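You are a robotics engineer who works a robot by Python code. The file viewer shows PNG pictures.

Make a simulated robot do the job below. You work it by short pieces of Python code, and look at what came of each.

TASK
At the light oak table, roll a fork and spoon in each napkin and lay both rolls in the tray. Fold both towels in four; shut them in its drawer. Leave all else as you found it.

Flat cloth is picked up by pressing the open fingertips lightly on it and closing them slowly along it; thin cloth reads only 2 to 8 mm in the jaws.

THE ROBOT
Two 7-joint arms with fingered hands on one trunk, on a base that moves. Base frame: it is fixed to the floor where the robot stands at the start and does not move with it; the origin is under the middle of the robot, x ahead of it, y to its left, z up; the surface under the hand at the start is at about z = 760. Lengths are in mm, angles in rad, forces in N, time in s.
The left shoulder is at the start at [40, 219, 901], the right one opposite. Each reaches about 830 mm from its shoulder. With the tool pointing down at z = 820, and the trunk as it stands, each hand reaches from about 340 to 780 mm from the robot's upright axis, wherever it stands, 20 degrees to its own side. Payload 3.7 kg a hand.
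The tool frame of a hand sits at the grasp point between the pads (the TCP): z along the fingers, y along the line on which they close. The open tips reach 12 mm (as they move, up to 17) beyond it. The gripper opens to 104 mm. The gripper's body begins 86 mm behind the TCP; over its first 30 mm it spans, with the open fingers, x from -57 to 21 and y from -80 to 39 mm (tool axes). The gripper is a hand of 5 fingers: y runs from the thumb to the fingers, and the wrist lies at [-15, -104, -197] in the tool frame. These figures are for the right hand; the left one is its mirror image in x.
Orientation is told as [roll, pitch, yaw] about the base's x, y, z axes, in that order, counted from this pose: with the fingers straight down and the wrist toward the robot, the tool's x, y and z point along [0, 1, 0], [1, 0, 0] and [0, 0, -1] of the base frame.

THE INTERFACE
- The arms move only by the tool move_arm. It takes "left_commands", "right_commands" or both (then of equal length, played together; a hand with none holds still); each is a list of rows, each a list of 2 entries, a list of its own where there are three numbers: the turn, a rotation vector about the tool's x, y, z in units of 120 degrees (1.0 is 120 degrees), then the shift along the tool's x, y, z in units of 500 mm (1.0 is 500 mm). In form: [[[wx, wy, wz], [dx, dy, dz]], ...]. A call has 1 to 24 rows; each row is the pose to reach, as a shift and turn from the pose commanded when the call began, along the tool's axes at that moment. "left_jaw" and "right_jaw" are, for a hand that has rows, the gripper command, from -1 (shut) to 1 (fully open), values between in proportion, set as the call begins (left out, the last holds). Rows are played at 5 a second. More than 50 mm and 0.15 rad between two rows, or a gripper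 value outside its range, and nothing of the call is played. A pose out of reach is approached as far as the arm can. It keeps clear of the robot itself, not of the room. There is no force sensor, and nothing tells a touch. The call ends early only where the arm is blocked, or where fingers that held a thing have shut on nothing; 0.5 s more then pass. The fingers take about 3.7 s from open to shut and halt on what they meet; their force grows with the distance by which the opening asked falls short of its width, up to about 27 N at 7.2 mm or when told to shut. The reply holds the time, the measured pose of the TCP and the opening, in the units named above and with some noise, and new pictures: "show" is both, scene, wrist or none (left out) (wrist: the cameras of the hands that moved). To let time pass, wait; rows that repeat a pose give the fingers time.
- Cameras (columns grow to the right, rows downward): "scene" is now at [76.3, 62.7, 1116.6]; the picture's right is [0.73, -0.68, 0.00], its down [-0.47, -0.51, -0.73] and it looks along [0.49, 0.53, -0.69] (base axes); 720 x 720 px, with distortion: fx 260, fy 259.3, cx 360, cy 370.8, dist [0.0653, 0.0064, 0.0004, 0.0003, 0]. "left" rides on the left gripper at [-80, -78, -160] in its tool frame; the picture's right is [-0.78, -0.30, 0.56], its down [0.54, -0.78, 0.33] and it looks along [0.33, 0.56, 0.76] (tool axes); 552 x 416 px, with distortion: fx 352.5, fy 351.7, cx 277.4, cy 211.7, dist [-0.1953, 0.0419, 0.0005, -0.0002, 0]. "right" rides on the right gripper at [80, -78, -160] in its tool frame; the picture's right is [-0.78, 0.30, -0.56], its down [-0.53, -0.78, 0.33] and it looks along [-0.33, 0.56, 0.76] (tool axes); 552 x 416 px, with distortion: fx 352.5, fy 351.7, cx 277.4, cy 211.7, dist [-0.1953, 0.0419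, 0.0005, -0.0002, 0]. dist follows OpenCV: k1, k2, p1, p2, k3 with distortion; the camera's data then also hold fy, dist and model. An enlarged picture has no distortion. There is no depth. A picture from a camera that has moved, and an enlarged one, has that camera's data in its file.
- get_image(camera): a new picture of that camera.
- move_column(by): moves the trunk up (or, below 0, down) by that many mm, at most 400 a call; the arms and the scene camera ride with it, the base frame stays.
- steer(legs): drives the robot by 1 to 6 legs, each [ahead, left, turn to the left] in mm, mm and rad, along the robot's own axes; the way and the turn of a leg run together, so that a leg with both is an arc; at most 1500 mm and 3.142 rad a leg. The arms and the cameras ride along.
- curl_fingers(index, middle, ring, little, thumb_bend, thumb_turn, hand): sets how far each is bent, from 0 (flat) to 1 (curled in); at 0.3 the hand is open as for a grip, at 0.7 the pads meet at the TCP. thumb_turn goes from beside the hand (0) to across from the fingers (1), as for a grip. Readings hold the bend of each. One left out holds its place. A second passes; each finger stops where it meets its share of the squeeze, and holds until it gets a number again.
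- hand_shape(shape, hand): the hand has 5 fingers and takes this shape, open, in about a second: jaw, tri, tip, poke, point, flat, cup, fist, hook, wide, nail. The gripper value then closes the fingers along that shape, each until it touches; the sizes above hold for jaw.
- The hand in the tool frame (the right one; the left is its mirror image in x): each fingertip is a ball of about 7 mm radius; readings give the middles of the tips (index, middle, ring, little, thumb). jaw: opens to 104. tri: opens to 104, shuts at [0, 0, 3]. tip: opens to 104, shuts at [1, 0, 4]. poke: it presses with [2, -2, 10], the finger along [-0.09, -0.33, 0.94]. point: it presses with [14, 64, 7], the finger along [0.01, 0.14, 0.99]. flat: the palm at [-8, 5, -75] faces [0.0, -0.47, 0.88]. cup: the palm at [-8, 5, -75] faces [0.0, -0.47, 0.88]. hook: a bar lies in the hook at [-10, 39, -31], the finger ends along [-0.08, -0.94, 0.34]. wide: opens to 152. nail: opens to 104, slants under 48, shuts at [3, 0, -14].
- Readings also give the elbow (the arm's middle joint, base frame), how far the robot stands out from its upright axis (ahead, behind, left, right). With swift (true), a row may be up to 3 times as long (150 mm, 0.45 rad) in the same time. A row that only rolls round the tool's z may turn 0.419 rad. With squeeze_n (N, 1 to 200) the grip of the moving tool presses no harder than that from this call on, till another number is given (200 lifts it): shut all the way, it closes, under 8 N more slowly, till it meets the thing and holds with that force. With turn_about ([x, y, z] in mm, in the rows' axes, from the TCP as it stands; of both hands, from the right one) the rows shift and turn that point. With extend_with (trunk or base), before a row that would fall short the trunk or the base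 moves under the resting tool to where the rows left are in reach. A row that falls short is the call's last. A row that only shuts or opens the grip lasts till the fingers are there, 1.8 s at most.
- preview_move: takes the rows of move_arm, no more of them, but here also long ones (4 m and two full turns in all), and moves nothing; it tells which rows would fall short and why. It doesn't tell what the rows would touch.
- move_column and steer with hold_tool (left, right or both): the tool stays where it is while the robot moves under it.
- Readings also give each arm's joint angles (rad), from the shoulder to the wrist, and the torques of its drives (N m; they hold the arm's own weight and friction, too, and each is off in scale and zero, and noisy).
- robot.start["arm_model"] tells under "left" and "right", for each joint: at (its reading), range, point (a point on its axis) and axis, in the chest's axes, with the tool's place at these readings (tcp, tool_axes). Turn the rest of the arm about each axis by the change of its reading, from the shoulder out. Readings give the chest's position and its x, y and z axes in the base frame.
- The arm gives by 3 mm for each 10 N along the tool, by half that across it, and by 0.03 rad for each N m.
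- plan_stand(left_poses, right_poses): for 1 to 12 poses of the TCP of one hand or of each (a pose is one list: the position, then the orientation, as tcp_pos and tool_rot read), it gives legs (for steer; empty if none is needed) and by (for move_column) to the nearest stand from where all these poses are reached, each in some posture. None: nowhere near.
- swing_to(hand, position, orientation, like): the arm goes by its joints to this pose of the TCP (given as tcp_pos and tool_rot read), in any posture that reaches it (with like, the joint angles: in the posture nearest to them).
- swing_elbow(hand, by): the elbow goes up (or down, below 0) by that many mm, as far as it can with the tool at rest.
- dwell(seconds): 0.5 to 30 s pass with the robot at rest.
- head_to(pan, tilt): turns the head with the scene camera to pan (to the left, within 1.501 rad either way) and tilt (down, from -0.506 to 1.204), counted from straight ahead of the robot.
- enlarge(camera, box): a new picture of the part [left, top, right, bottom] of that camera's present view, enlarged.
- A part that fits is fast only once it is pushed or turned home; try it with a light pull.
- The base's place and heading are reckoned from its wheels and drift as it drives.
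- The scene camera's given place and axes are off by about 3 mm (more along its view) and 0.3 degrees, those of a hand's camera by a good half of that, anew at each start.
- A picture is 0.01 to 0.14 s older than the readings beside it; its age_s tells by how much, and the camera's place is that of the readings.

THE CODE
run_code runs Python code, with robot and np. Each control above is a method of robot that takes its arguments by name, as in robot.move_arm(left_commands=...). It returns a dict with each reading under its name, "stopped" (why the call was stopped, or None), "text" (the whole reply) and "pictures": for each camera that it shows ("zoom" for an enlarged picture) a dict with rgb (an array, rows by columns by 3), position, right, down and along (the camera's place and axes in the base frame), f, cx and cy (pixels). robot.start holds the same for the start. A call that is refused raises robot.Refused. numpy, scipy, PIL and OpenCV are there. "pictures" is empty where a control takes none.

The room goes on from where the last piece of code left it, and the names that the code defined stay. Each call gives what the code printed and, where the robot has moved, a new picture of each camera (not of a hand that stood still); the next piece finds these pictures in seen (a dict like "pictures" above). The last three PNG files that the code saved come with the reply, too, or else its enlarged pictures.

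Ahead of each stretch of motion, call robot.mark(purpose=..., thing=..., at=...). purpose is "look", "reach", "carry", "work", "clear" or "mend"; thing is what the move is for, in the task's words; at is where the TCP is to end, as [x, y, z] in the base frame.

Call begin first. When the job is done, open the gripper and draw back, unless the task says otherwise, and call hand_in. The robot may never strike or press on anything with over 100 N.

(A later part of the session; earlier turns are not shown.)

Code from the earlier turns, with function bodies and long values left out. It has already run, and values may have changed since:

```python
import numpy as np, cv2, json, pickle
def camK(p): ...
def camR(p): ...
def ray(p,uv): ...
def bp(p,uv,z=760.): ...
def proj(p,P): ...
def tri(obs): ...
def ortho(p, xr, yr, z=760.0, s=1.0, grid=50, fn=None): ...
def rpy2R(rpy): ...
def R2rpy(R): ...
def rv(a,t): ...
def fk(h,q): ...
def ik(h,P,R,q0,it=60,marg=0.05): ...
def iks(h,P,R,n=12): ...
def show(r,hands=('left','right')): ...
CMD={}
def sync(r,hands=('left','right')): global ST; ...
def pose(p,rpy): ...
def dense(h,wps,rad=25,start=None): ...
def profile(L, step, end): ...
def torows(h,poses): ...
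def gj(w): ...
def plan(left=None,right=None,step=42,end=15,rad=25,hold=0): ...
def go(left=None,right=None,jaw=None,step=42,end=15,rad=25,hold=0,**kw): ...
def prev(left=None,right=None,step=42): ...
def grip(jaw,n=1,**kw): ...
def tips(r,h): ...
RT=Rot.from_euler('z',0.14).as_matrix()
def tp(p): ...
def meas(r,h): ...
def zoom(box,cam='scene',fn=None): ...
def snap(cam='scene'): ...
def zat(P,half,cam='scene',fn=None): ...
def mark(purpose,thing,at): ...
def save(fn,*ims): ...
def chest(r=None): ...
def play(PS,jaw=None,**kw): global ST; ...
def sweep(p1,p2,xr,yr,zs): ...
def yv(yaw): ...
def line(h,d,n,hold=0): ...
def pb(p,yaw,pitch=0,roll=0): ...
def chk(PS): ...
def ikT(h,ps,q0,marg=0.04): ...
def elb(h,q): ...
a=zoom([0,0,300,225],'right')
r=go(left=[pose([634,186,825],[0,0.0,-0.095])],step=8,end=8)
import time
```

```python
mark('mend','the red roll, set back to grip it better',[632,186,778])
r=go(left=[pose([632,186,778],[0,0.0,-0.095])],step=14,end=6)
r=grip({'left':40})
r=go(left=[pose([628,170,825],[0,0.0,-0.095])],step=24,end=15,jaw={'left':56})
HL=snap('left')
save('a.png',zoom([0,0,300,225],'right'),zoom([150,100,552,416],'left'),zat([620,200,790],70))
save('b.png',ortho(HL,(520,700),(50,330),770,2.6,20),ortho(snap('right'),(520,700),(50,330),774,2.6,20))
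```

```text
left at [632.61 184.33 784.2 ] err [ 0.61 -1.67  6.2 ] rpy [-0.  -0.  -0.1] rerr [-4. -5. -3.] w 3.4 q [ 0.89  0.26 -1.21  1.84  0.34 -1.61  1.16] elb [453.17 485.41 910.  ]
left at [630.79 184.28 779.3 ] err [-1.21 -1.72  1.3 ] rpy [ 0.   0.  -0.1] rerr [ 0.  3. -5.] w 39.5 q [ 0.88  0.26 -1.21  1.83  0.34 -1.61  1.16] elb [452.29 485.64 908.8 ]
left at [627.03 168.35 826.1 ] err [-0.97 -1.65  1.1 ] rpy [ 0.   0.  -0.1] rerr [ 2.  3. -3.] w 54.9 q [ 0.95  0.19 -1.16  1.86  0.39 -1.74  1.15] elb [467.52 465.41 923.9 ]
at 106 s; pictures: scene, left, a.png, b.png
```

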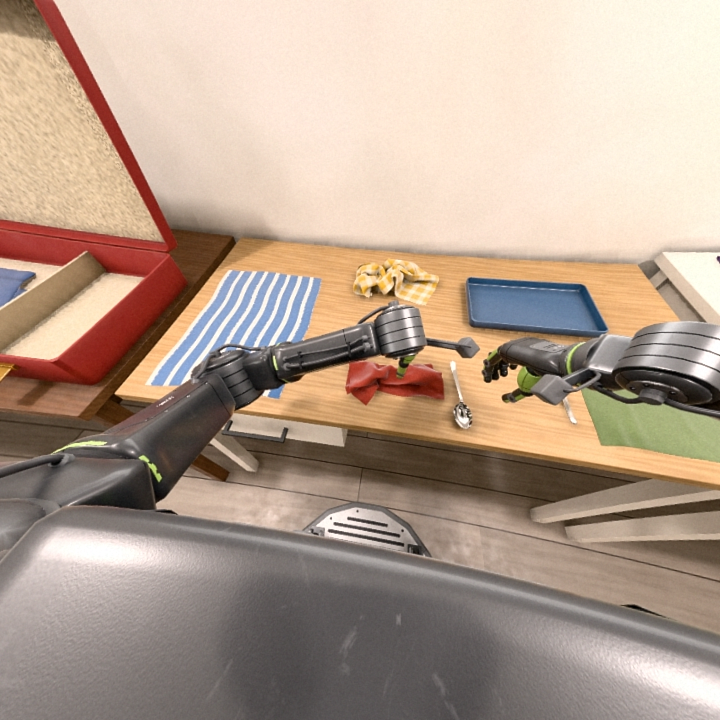

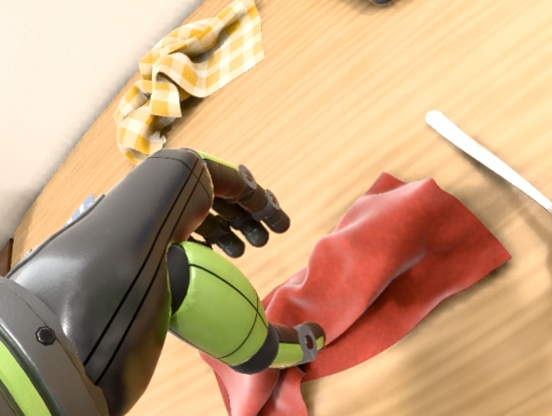

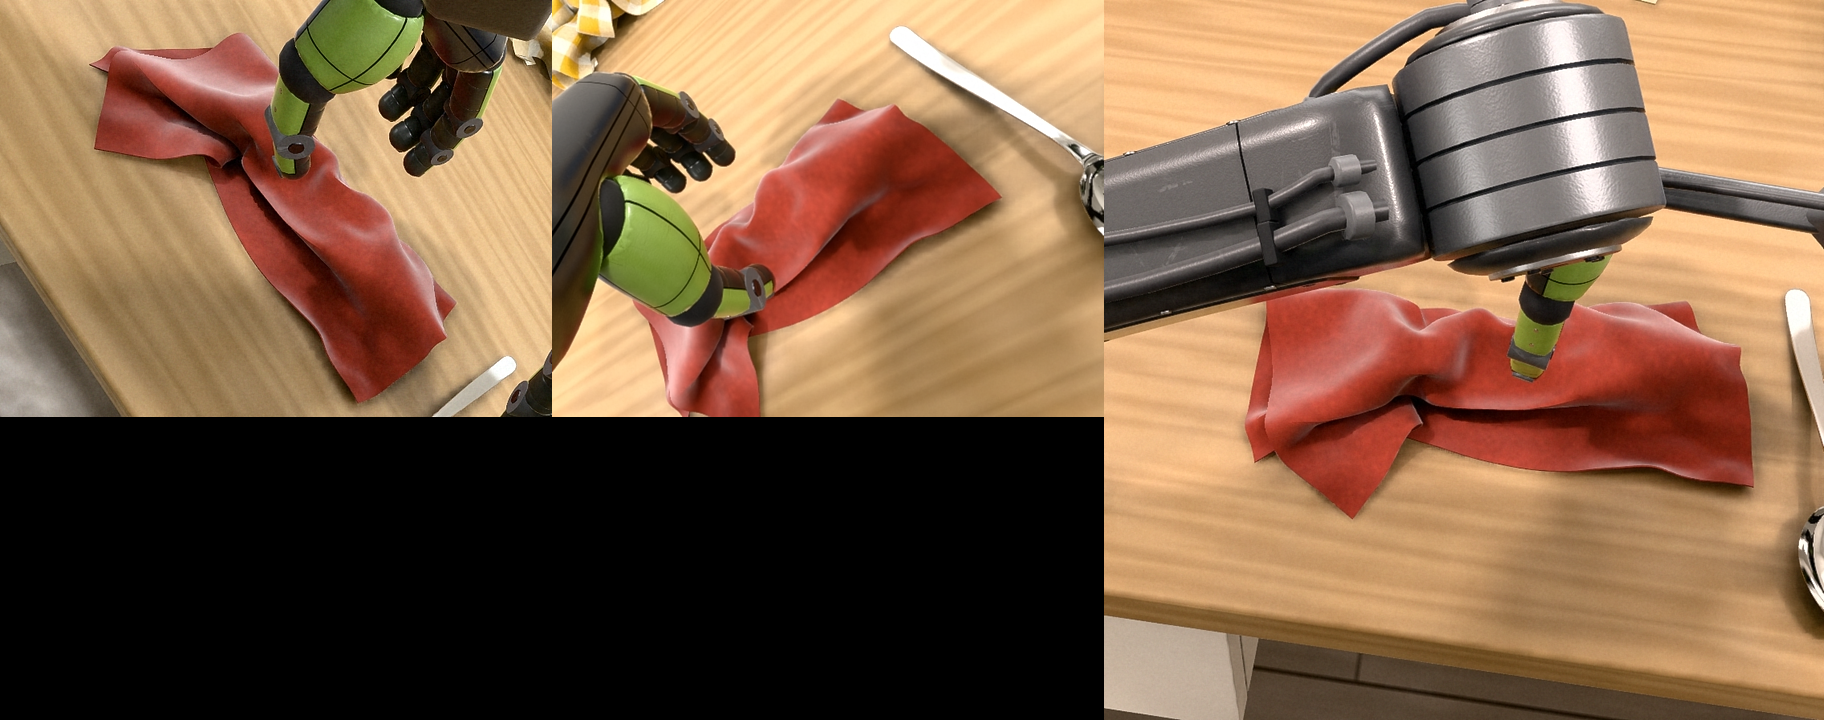

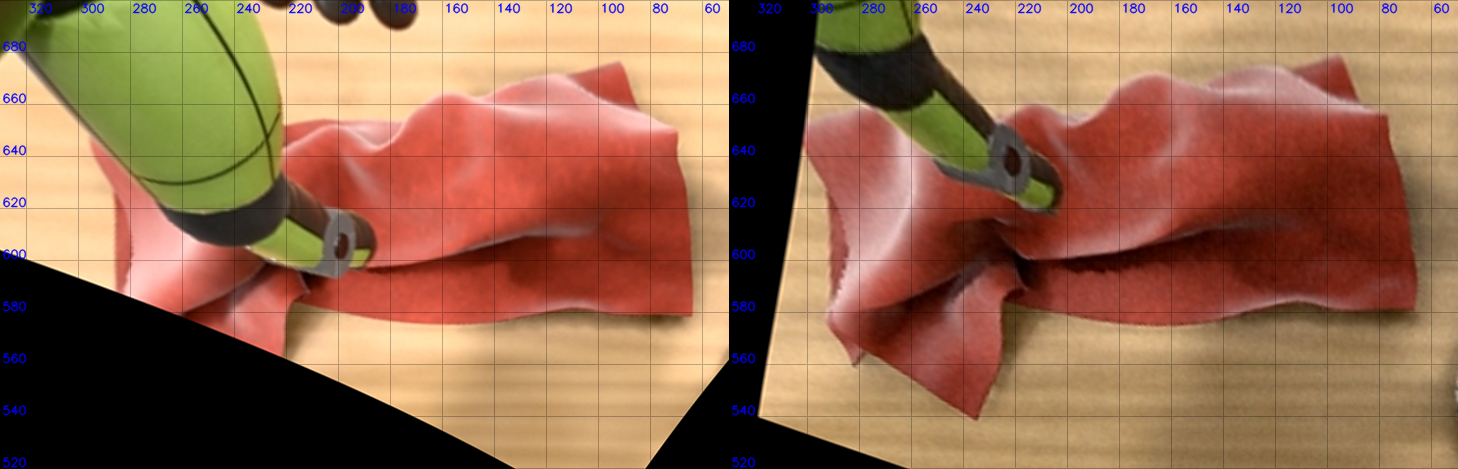

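```python
mark('mend','the red napkin, open its outer flap',[560,262,840])
r=go(left=[pose([560,275,850],[0,0,-0.6])],jaw={'left':34},end=20)
tgt=pose([590,60,880],[0,0,0.45])
q,ok=ikT('right',tgt,[1.0,0.8,-1.3,2.3,0.65,-1.4,1.0]);print(ok,q,elb('right',q))
def swing(h,ps,like=None):
    a=dict(hand=h,position=(RT@ps[0]).tolist(),orientation=R2rpy(RT@ps[1]).tolist())
    if like is not None: a['like']=[float(x) for x in like]
    r=robot.swing_to(**a);sync(r,[h])
    p,R=meas(r,h);print(h,r['stopped'],p,R2rpy(R),np.array(r[h+'_joint angles']),RT.T@r[h+'_elbow'])
    if np.linalg.norm(p-ps[0])<5: CMD[h]=ps
    return r
try:
    r=swing('right',tgt,q)
except robot.Refused as e: print('refused',e)
S5=zat([610,200,770],70)
save('a.png',S5,ortho(S5,(500,720),(40,360),765,2.6,20))
save('b.png',ortho(snap('left'),(500,720),(40,360),759,2.6,20),ortho(snap('right'),(500,720),(40,360),762,2.6,20))
```

```text
left at [558.76 273.71 851.9 ] err [-1.24 -1.29  1.9 ] rpy [-0.   0.  -0.6] rerr [-1.  2. -5.] w 34.4 q [ 0.9   0.7  -1.03  2.29  0.78 -1.46  0.72] elb [412.34 613.46 950.1 ]
True [ 1.14  0.96 -1.16  2.27  0.95 -1.31  0.82] [ 393.62 -266.3  1023.8 ]
right None [589.87  59.47 879.5 ] [0.   0.01 0.45] [ 1.1   0.95 -1.12  2.27  0.95 -1.33  0.8 ] [ 389.89 -263.89 1018.8 ]
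at 112 s; pictures: scene, right, left, a.png, b.png
```

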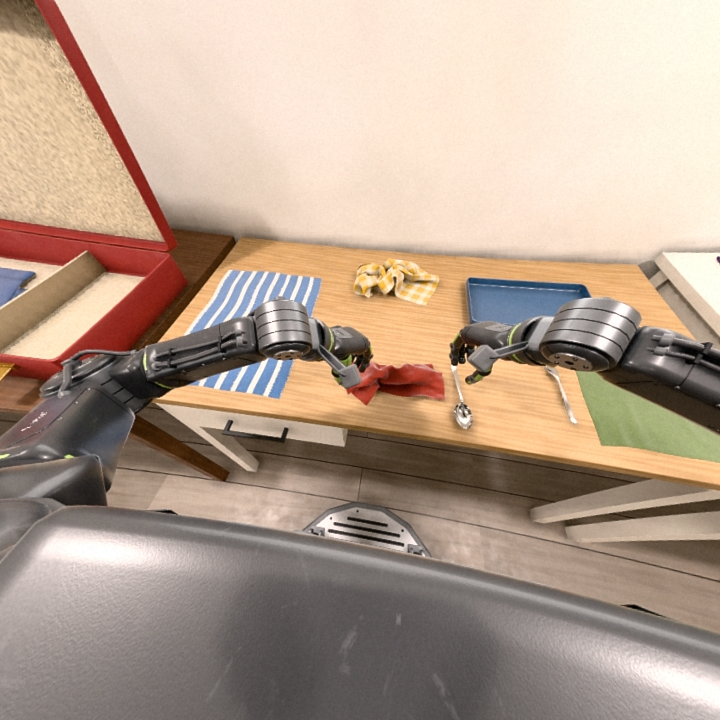

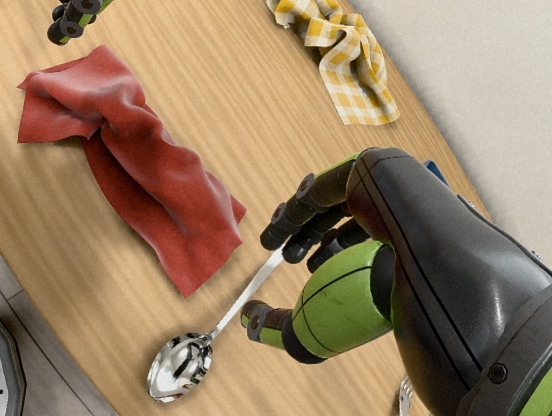

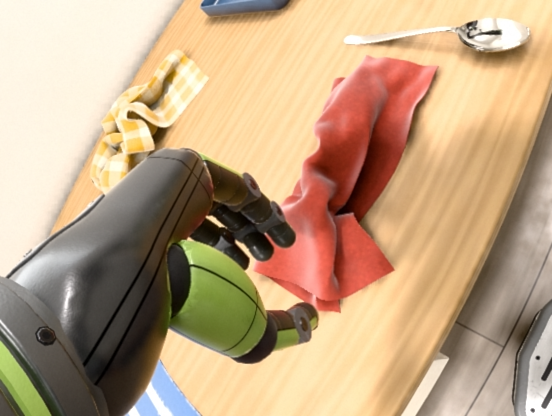

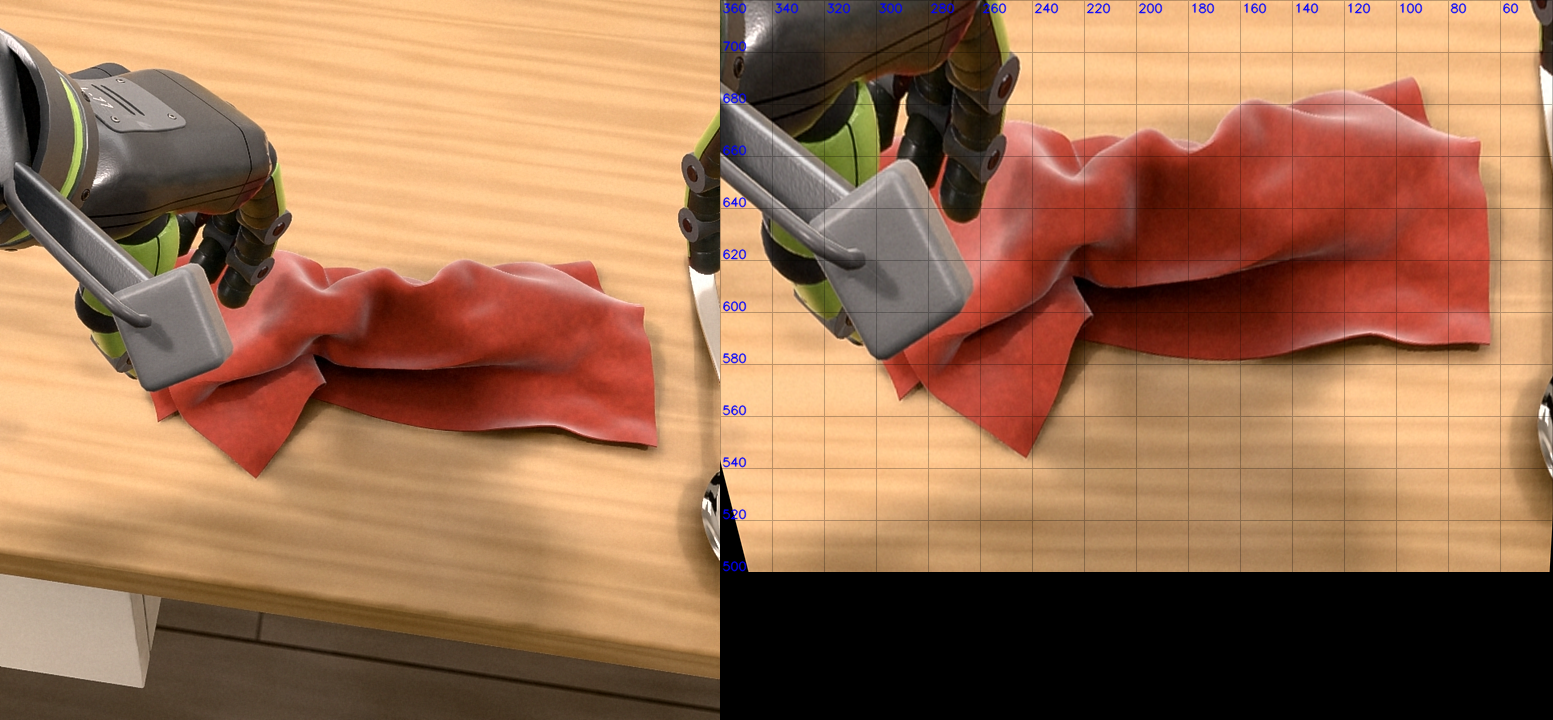

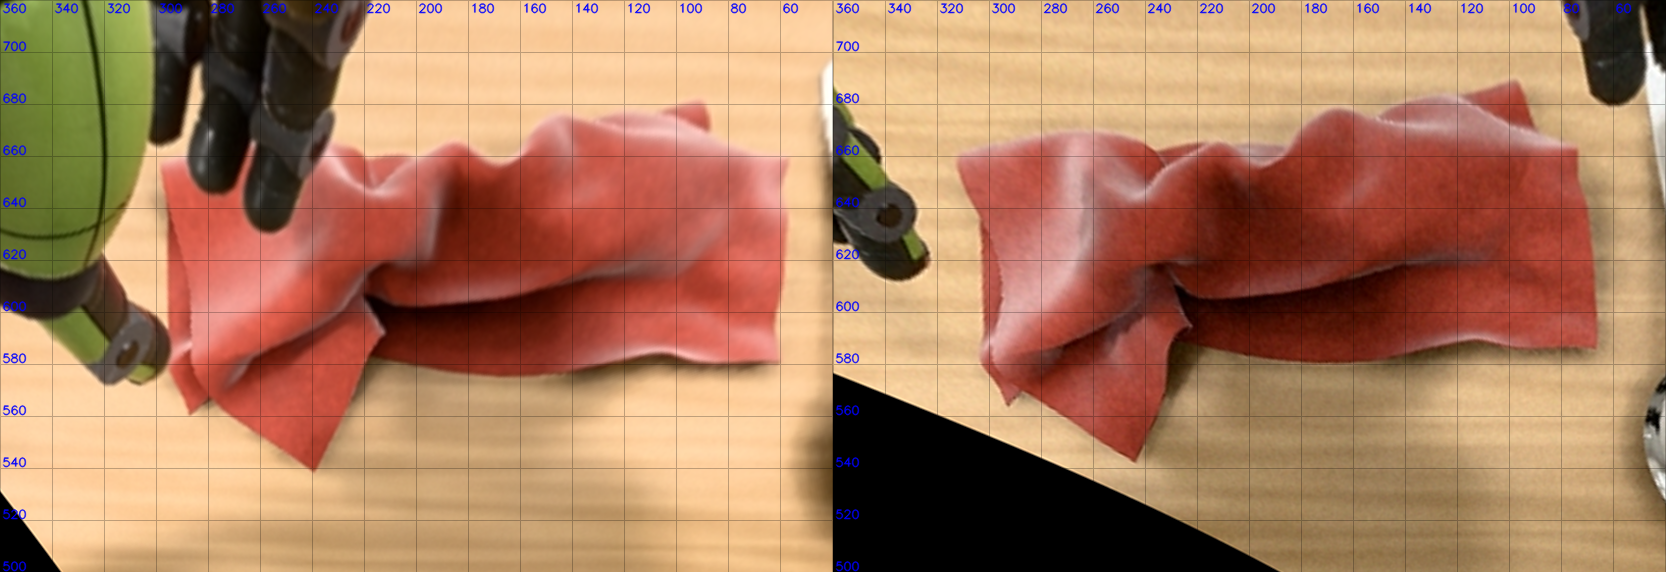

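```python
mark('mend','the red napkin, pinch the corners of its outer flap',[567,240,766])
PS=plan(left=[pose([567,241,800],[0,0,-0.65]),pose([567,241,766],[0,0,-0.65])],right=[pose([606,80,810],[0,0,0.15]),pose([606,80,772],[0,0,0.15])],step=30,end=4,rad=15)
if chk(PS):
    r=play(PS,jaw={'left':27,'right':27})
    print(tips(r,'left')[[0,1,2,4]],tips(r,'right')[[0,1,2,4]])
    save('a.png',zoom([180,150,420,390],'left'),zoom([130,150,370,390],'right'))
```

```text
left at [565.88 239.68 769.7 ] err [-1.12 -1.32  3.7 ] rpy [-0.01 -0.   -0.65] rerr [-7. -1.  1.] w 27.7 q [ 0.76  0.61 -1.16  2.13  0.57 -1.28  0.67] elb [399.2  589.06 911.  ]
right at [605.71  80.16 773.8 ] err [-0.29  0.16  1.8 ] rpy [ 0.   -0.    0.15] rerr [ 3. -5.  1.] w 28.0 q [ 0.9   0.78 -1.28  2.14  0.48 -1.37  1.16] elb [ 400.49 -225.19  957.1 ]
[[578.16 223.06 765.33]
 [588.43 236.62 766.94]
 [599.38 249.42 770.26]
 [548.86 252.45 765.79]] [[625.07  89.39 769.81]
 [626.32  71.77 770.97]
 [629.76  57.72 773.45]
 [585.2   76.74 771.5 ]]
at 114 s; pictures: scene, right, left, a.png
```

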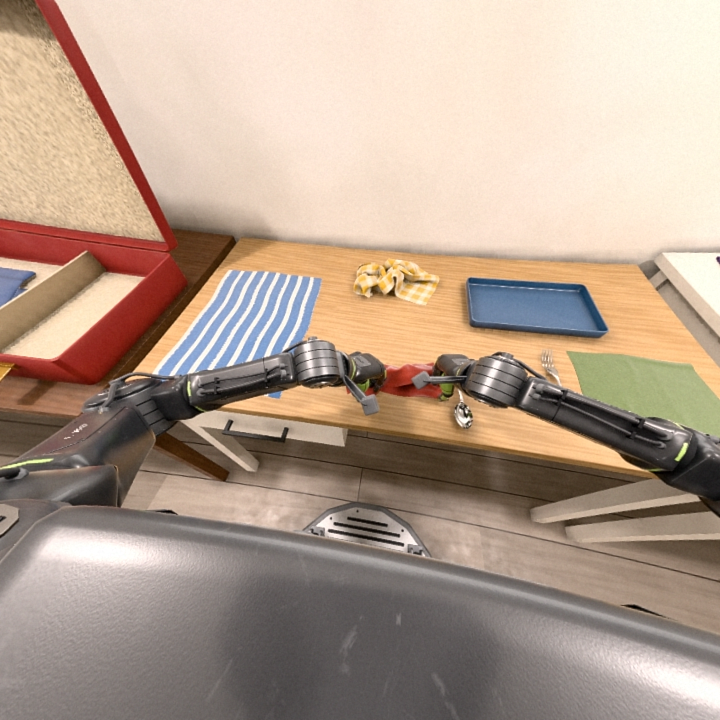

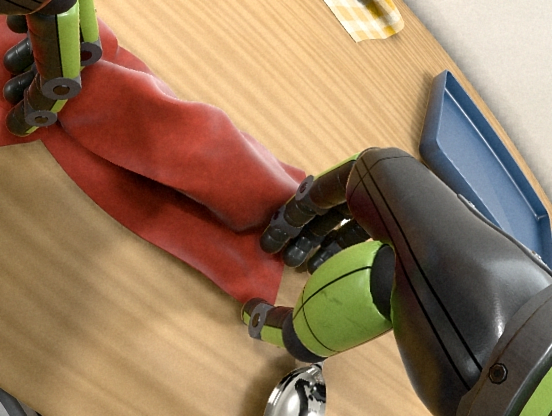

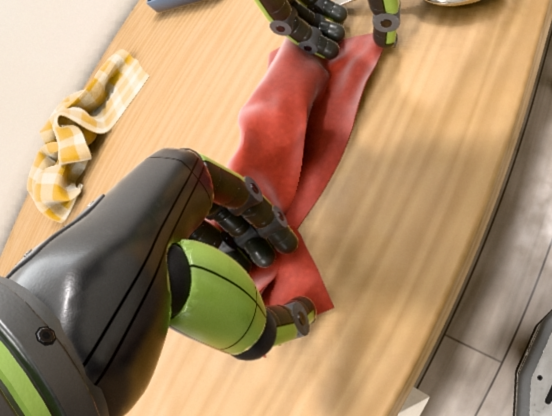

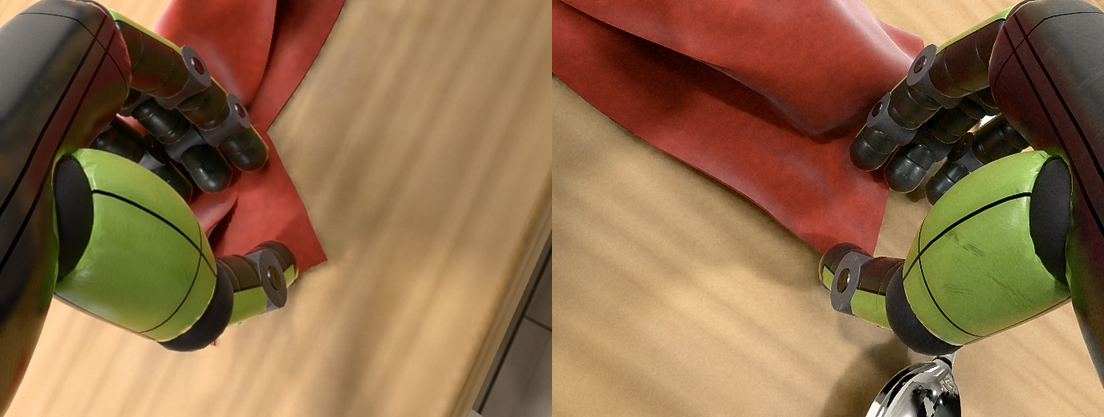

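```python
r=go(right=[pose([608,86,773],[0,0,0.15]),pose([608,86,768],[0,0,0.15])],step=6,end=4,rad=2)
r=play({'left':line('left',[0,0,-0.5],5,2),'right':line('right',[3,0,0],5,2)},jaw={'left':0,'right':0},squeeze_n=25)
print(r['left_fingertips'],r['right_fingertips'])
save('a.png',zoom([180,150,420,390],'left'),zoom([130,150,370,390],'right'))
r=go(left=[pb([572,250,795],-0.6,0.05),pb([590,262,820],-0.5,0.1)],right=[pb([611,86,795],0.2,0.05),pb([618,86,818],0.35,0.1)],step=20,end=15,rad=10)
save('b.png',zoom([150,0,552,416],'left'),zoom([0,0,402,416],'right'),zat([620,200,790],70))
```

```text
right at [607.27  85.5  774.1 ] err [-0.73 -0.5   6.1 ] rpy [ 0.   -0.    0.15] rerr [ 2. -3.  1.] w 25.5 q [ 0.9   0.76 -1.27  2.13  0.49 -1.38  1.16] elb [ 404.23 -219.45  954.9 ]
left at [564.86 239.62 769.8 ] err [-2.14 -1.38  4.3 ] rpy [-0.   -0.   -0.65] rerr [-6. -2. -0.] w 0.0 q [ 0.76  0.61 -1.16  2.13  0.57 -1.28  0.67] elb [399.2  589.06 911.  ]
right at [609.15  87.35 774.2 ] err [-1.85  1.35  6.2 ] rpy [-0.   -0.01  0.15] rerr [ 1. -9.  1.] w 0.0 q [ 0.91  0.75 -1.28  2.12  0.48 -1.38  1.16] elb [ 405.56 -218.63  954.9 ]
[[-7.5, 0.9, 4.3], [12.7, -1.2, 3.8], [27.9, 0.3, 0.9], [42.8, 2.3, -11.9], [2.0, -0.8, 3.7]] [[6.1, 0.2, 2.8], [-12.2, 0.5, 3.2], [-27.1, 0.4, 0.4], [-43.0, 2.3, -11.2], [-2.8, -1.8, 3.2]]
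left at [588.81 261.19 821.2 ] err [-1.19 -0.81  1.2 ] rpy [-0.05  0.09 -0.5 ] rerr [-2.  3.  2.] w 0.0 q [ 0.9   0.6  -1.06  2.1   0.78 -1.46  0.76] elb [425.99 587.1  940.1 ]
right at [617.13  85.92 818.3 ] err [-0.87 -0.08  0.3 ] rpy [0.04 0.1  0.35] rerr [-0.  2.  0.] w 0.0 q [ 1.04  0.78 -1.2   2.07  0.84 -1.33  0.87] elb [ 417.37 -226.56  986.  ]
at 120 s; pictures: scene, right, left, a.png, b.png
```

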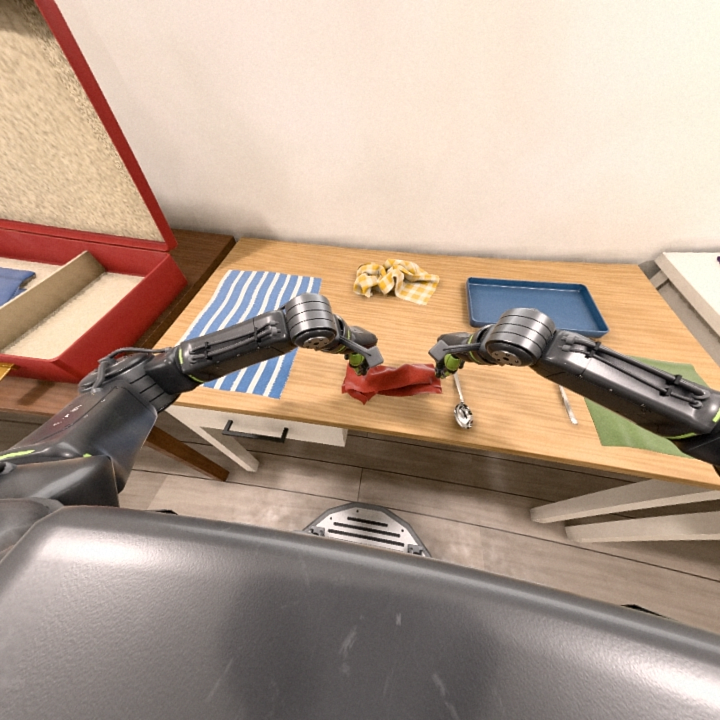

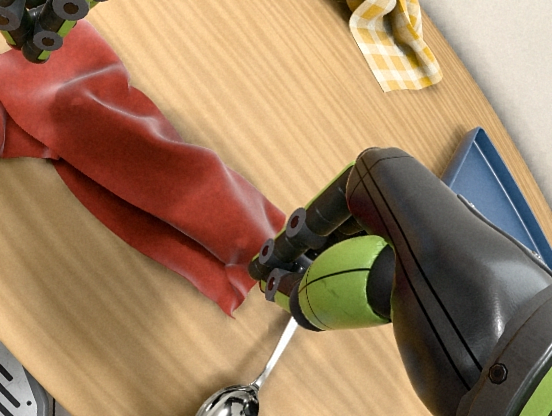

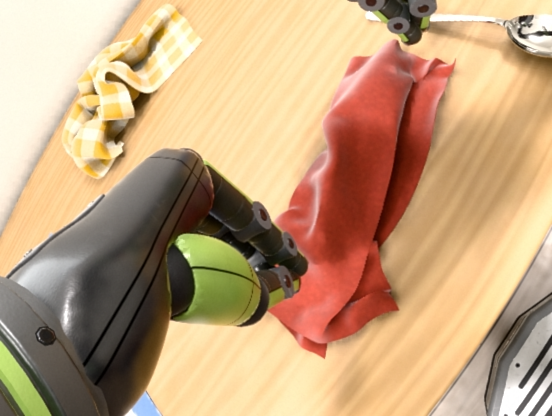

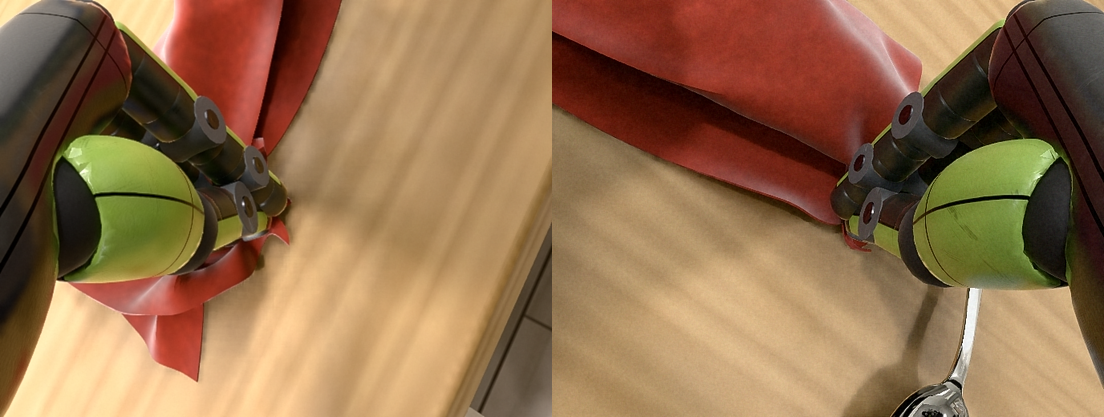

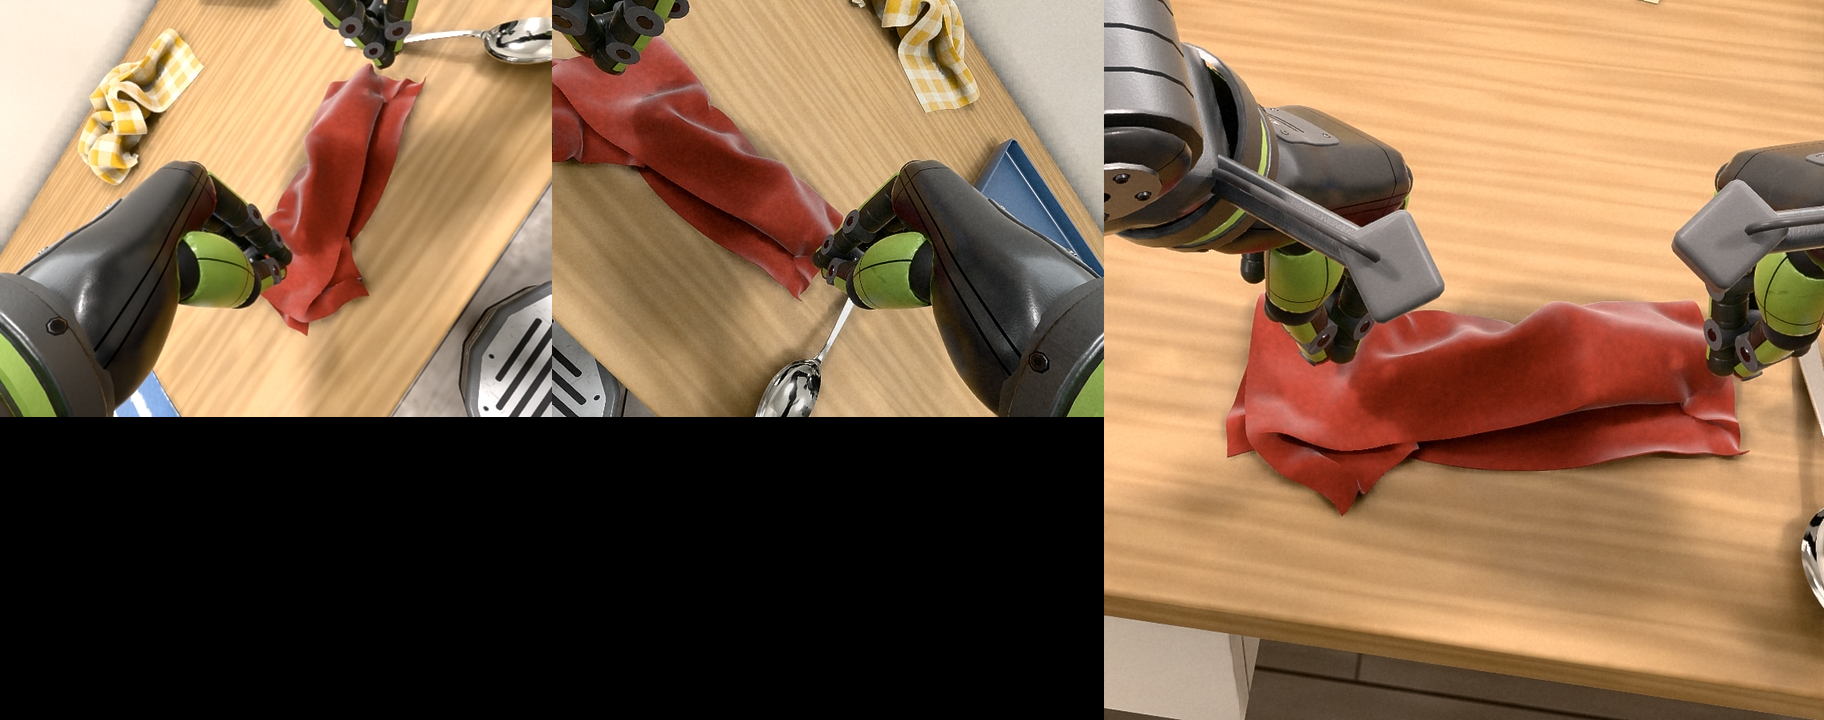

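```python
HL=snap('left');HR=snap('right')
save('a.png',ortho(HL,(520,700),(40,330),762,3,20),ortho(HR,(520,700),(40,330),765,3,20))
save('b.png',zoom([330,30,480,142],'left'),zoom([230,240,430,390],'left'),zoom([130,190,330,340],'right'))
```

```text
at 122 s; pictures: a.png, b.png
```

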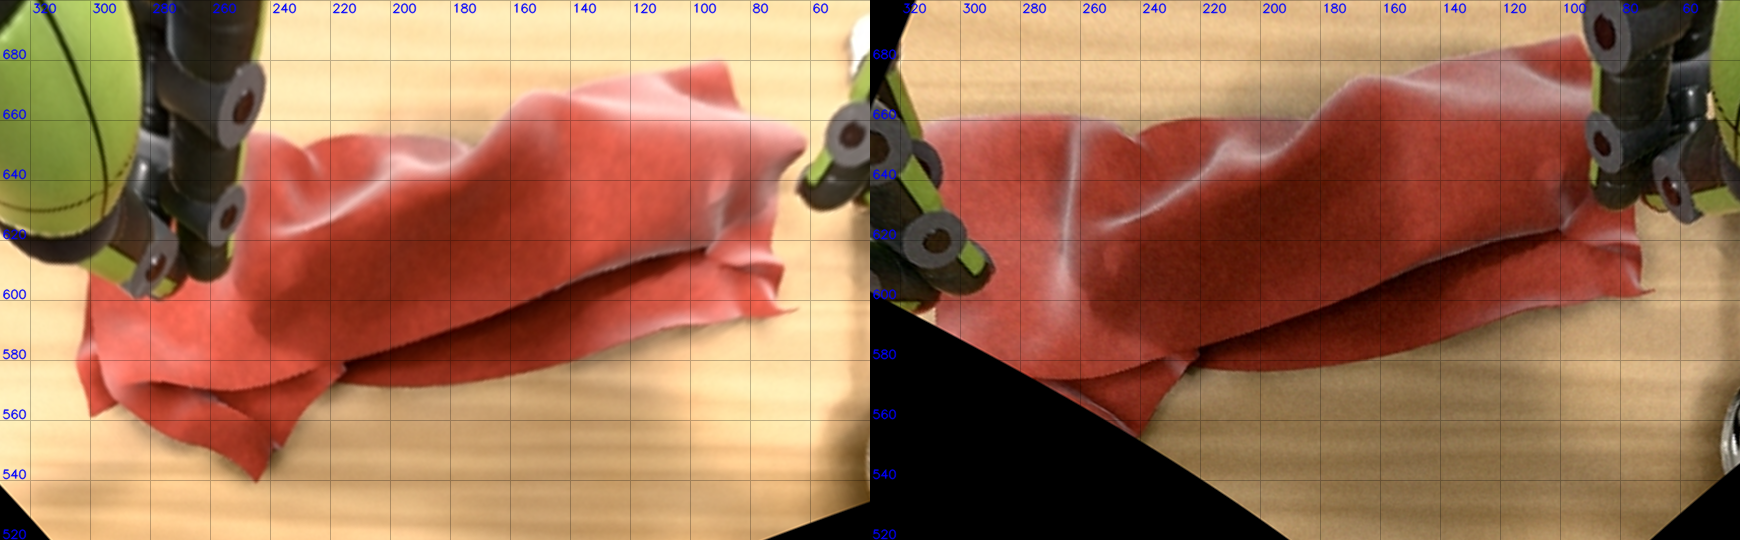

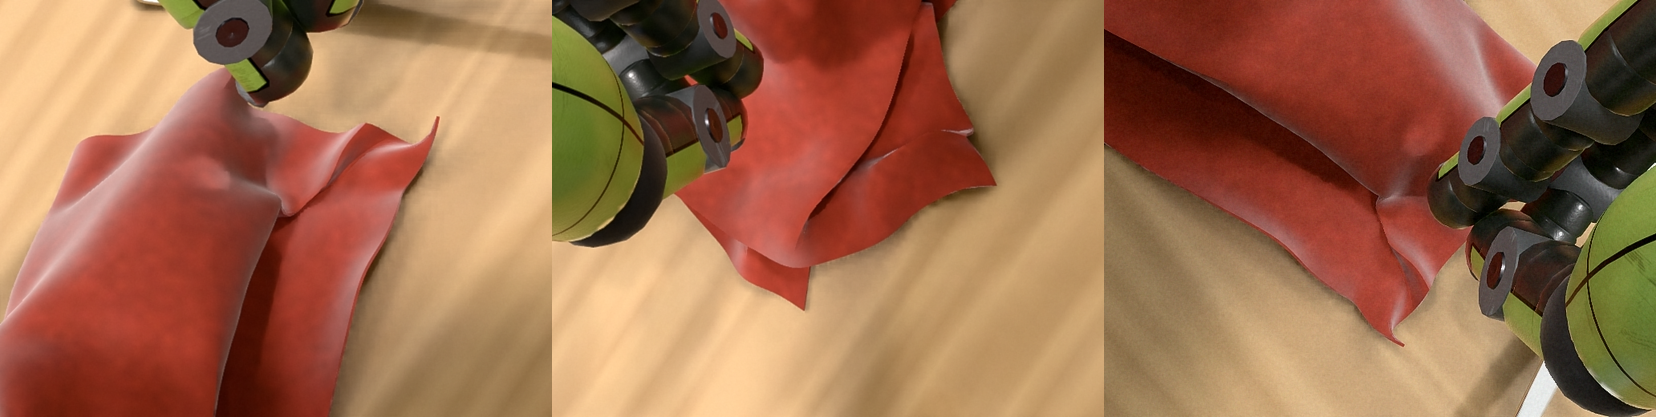

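```python
mark('mend','the red napkin, pinch the ends of its outer flap',[576,256,770])
PS=plan(left=[pose([577,257,810],[0,-0.06,-0.3]),pose([577,257,769],[0,-0.07,-0.3])],right=[pose([633,83,812],[0,0,0.03]),pose([633,83,771],[0,0,0.03])],step=12,end=4,rad=10)
print(len(PS['left']))
if chk(PS):
    r=play(PS,jaw={'left':44,'right':44})
    print(tips(r,'left')[[0,1,2,4]],tips(r,'right')[[0,1,2,4]])
    save('a.png',zoom([180,150,420,390],'left'),zoom([130,150,370,390],'right'))
    r=play({'left':line('left',[0,0,0],1,0),'right':line('right',[0,0,0],1,0)},jaw={'left':13,'right':13},squeeze_n=15)
    print(r['left_fingertips'],r['right_fingertips'])
    save('b.png',zoom([200,180,380,360],'left'),zoom([170,180,350,360],'right'))
```

```text
14
left at [575.5 256.3 771.6] err [-1.5 -0.7  2.6] rpy [ 0.   -0.07 -0.3 ] rerr [ 0. -0. -1.] w 45.4 q [ 0.72  0.59 -1.18  2.19  0.3  -1.46  1.02] elb [394.08 582.81 899.  ]
right at [632.93  83.39 774.  ] err [-0.07  0.39  3.  ] rpy [ 0.   -0.01  0.03] rerr [ 3. -7.  1.] w 44.0 q [ 0.95  0.71 -1.29  2.04  0.48 -1.42  1.24] elb [ 418.14 -207.48  956.9 ]
[[601.73 241.56 769.35]
 [606.27 258.47 770.51]
 [612.21 274.33 773.78]
 [546.35 265.87 767.24]] [[662.04  90.71 770.62]
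 [661.59  73.19 770.36]
 [663.58  56.33 774.52]
 [603.46  82.69 770.29]]
left at [576.08 256.12 770.5 ] err [-0.92 -0.88  1.5 ] rpy [ 0.   -0.07 -0.3 ] rerr [ 1. -2.  1.] w 11.8 q [ 0.72  0.59 -1.18  2.19  0.29 -1.46  1.02] elb [392.99 582.96 898.9 ]
right at [633.18  83.76 772.7 ] err [0.18 0.76 1.7 ] rpy [ 0.   -0.    0.03] rerr [ 4. -4.  1.] w 12.3 q [ 0.95  0.71 -1.29  2.04  0.48 -1.42  1.24] elb [ 418.14 -207.48  956.9 ]
[[-5.5, 8.7, 2.9], [10.0, 11.2, 1.8], [27.2, 7.8, -0.2], [42.9, 9.9, -11.1], [-0.9, -6.7, 0.8]] [[4.4, 9.9, 3.3], [-11.2, 9.3, 2.1], [-27.9, 7.9, 2.1], [-43.2, 10.0, -12.4], [0.2, -5.3, 0.0]]
at 127 s; pictures: scene, right, left, a.png, b.png
```

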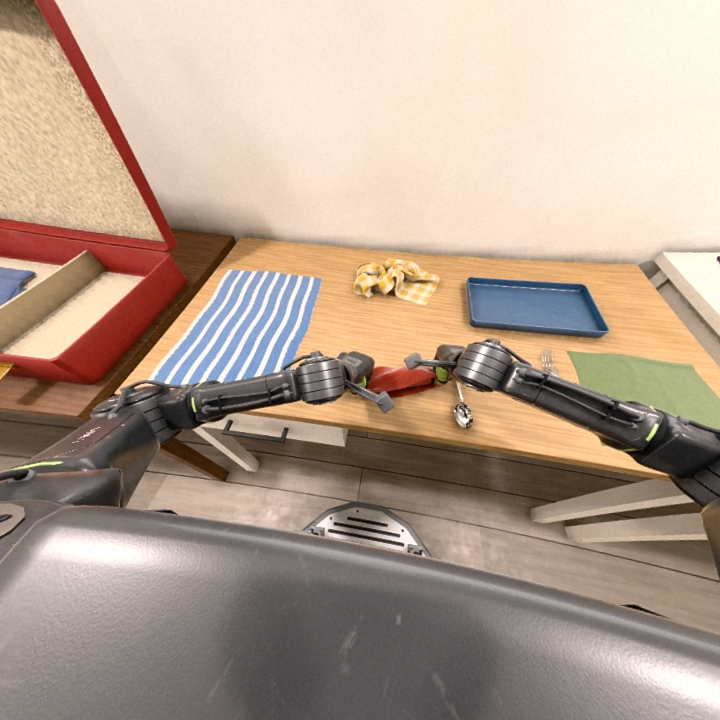

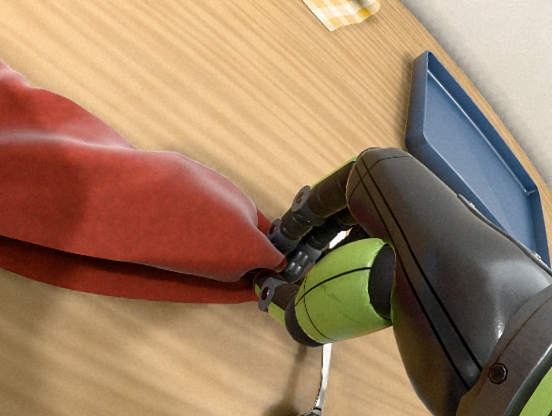

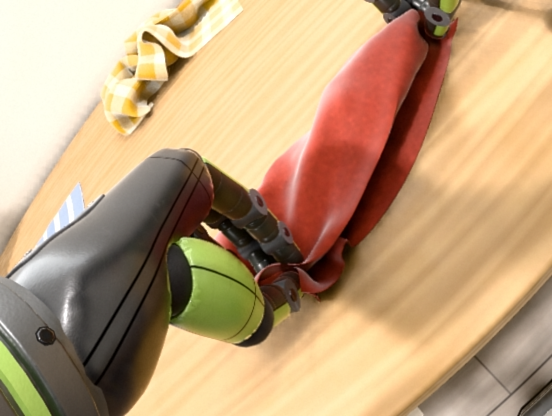

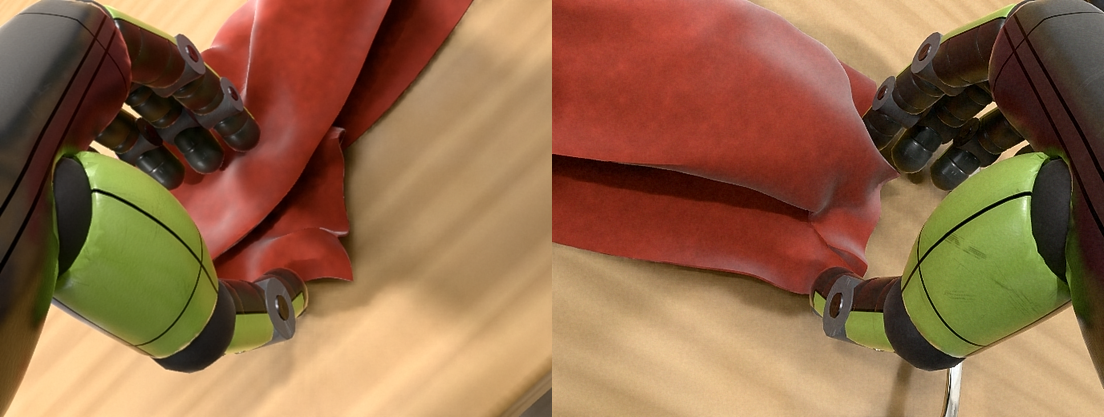

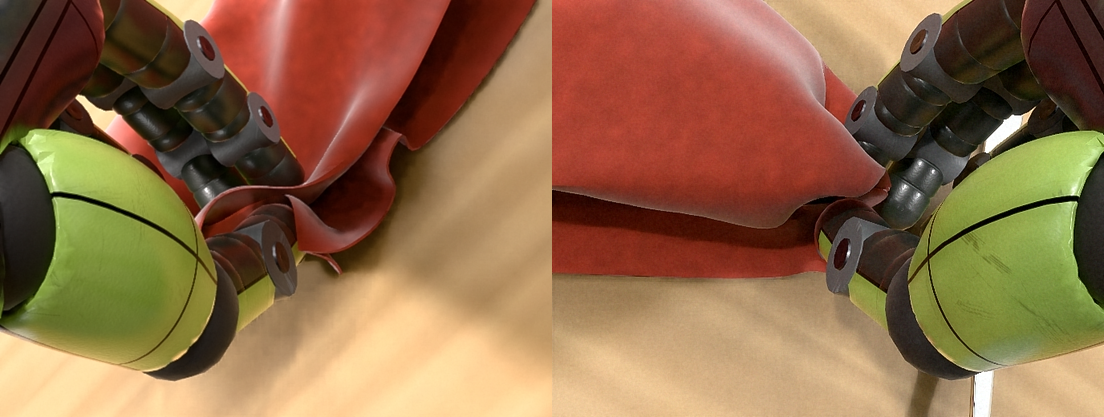

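```python
r=grip({'left':0,'right':0},squeeze_n=15);print(r['left_fingertips'],r['right_fingertips'])
mark('mend','the red napkin, open its outer flap',[760,275,780])
r=go(left=[pb([582,260,795],-0.35,0.0),pb([610,266,825],-0.42,0.1)],right=[pb([636,84,795],0.1,0.0),pb([650,86,820],0.3,0.1)],step=20,end=15,rad=10)
save('b.png',zoom([150,0,552,416],'left'),zoom([0,0,402,416],'right'),zat([620,200,790],70))
```

```text
left at [576.12 255.71 770.9 ] err [-0.88 -1.29  1.9 ] rpy [ 0.   -0.07 -0.3 ] rerr [ 1. -3.  1.] w 2.5 q [ 0.72  0.59 -1.18  2.19  0.29 -1.46  1.02] elb [392.99 582.96 898.9 ]
right at [633.43  82.62 773.5 ] err [ 0.43 -0.38  2.5 ] rpy [ 0.   -0.    0.03] rerr [ 4. -5.  1.] w 3.1 q [ 0.95  0.71 -1.28  2.04  0.48 -1.42  1.24] elb [ 418.14 -207.48  956.9 ]
[[-7.6, 5.9, 3.8], [11.2, 7.2, 2.9], [27.0, 1.6, -0.4], [42.1, 4.4, -11.8], [-0.9, -7.2, 1.0]] [[7.0, 8.5, 4.4], [-11.3, 3.1, 2.0], [-27.4, 3.2, 1.1], [-42.8, 5.7, -12.3], [0.3, -3.7, 0.6]]
left at [609.39 264.65 826.1 ] err [-0.61 -1.35  1.1 ] rpy [-0.04  0.09 -0.42] rerr [-2.  2. -2.] w 2.5 q [ 0.93  0.58 -1.05  2.05  0.76 -1.49  0.79] elb [433.33 581.12 943.9 ]
right at [649.75  85.97 819.8 ] err [-0.25 -0.03 -0.2 ] rpy [0.03 0.1  0.3 ] rerr [ 1.  1. -4.] w 0.6 q [ 1.08  0.73 -1.21  1.95  0.85 -1.33  0.87] elb [ 431.29 -214.48  990.9 ]
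at 130 s; pictures: scene, right, left, b.png
```

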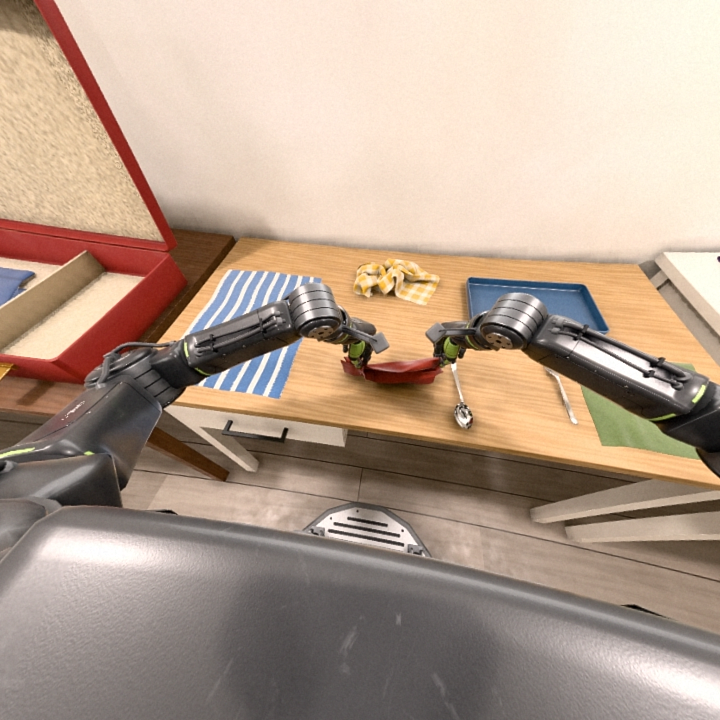

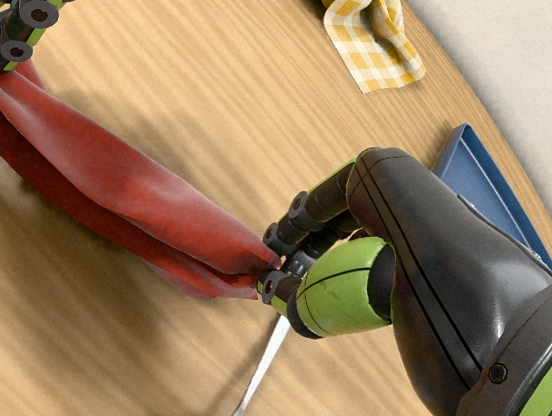

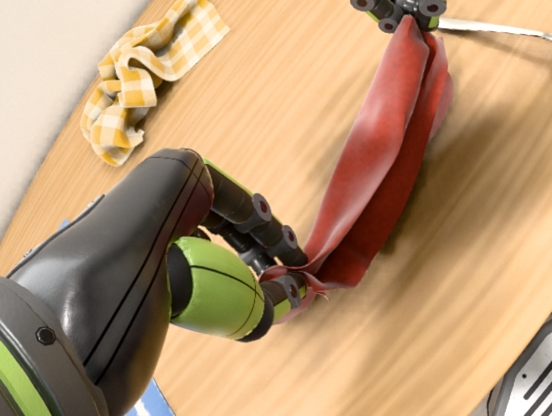

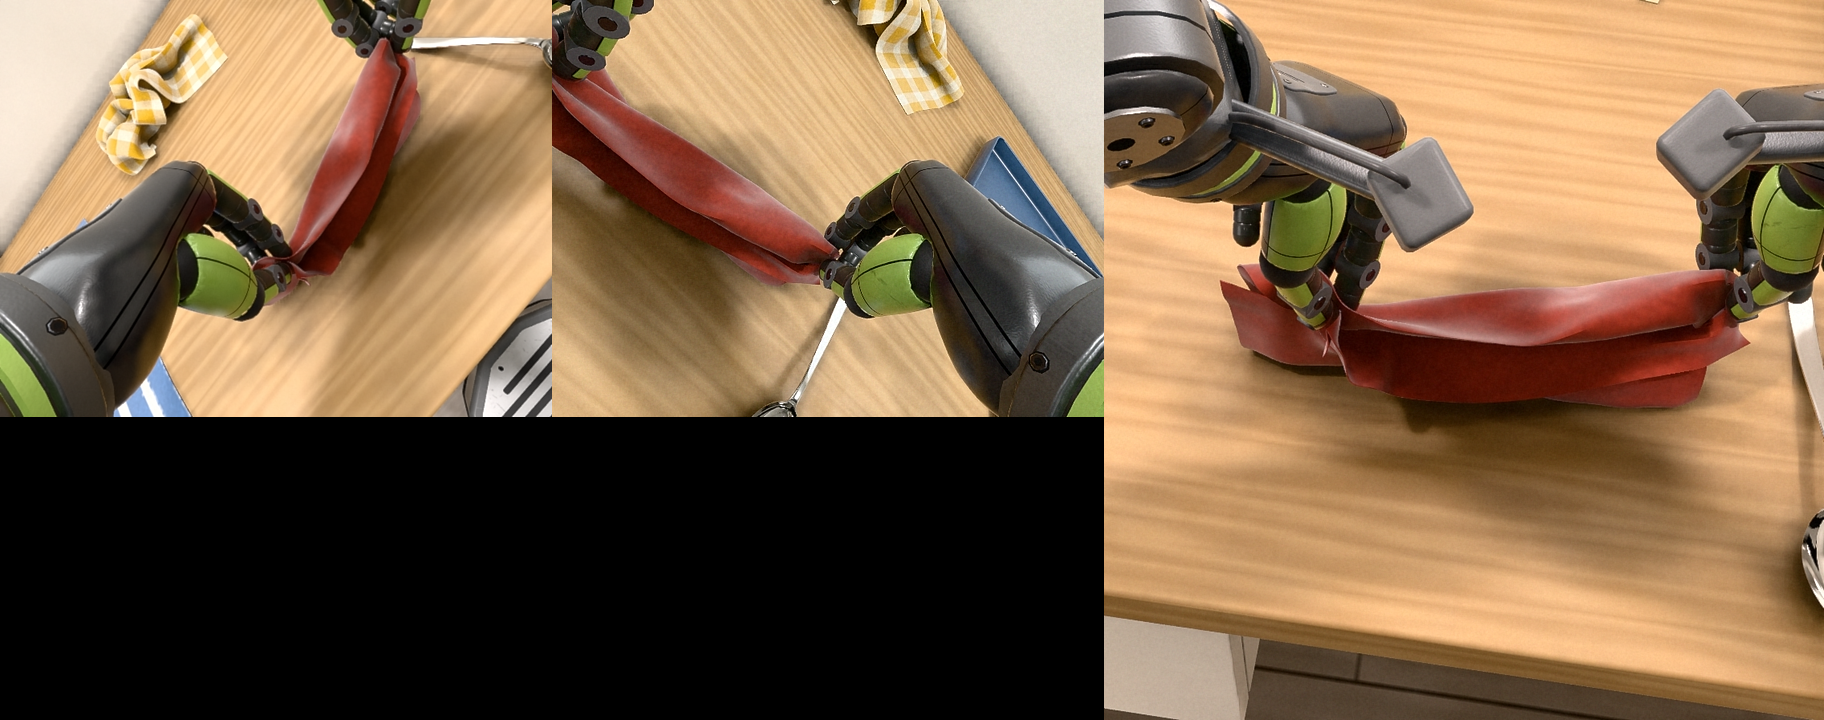

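```python
PS=plan(left=[pb([650,270,835],-0.45,0.4),pb([695,272,822],-0.45,0.75)],right=[pb([680,88,822],0.4,0.4),pb([712,90,812],0.45,0.75)],step=24,end=12,rad=15)
if chk(PS):
    r=play(PS)
    save('b.png',zoom([150,0,552,416],'left'),zoom([0,0,402,416],'right'),zat([650,200,790],70))
```

```text
left at [693.96 271.42 823.6 ] err [-1.04 -0.58  1.6 ] rpy [-0.38  0.66 -0.59] rerr [ 2. -2. -3.] w 1.1 q [ 1.2   0.2  -0.99  0.91  1.28 -1.7   0.25] elb [504.55 470.19 999.2 ]
right at [711.22  90.03 811.8 ] err [-0.78  0.03 -0.2 ] rpy [0.38 0.66 0.58] rerr [-4. -0.  3.] w 0.6 q [ 1.28  0.27 -1.17  0.8   1.45 -1.61  0.13] elb [ 508.44  -82.66 1019.  ]
at 133 s; pictures: scene, right, left, b.png
```

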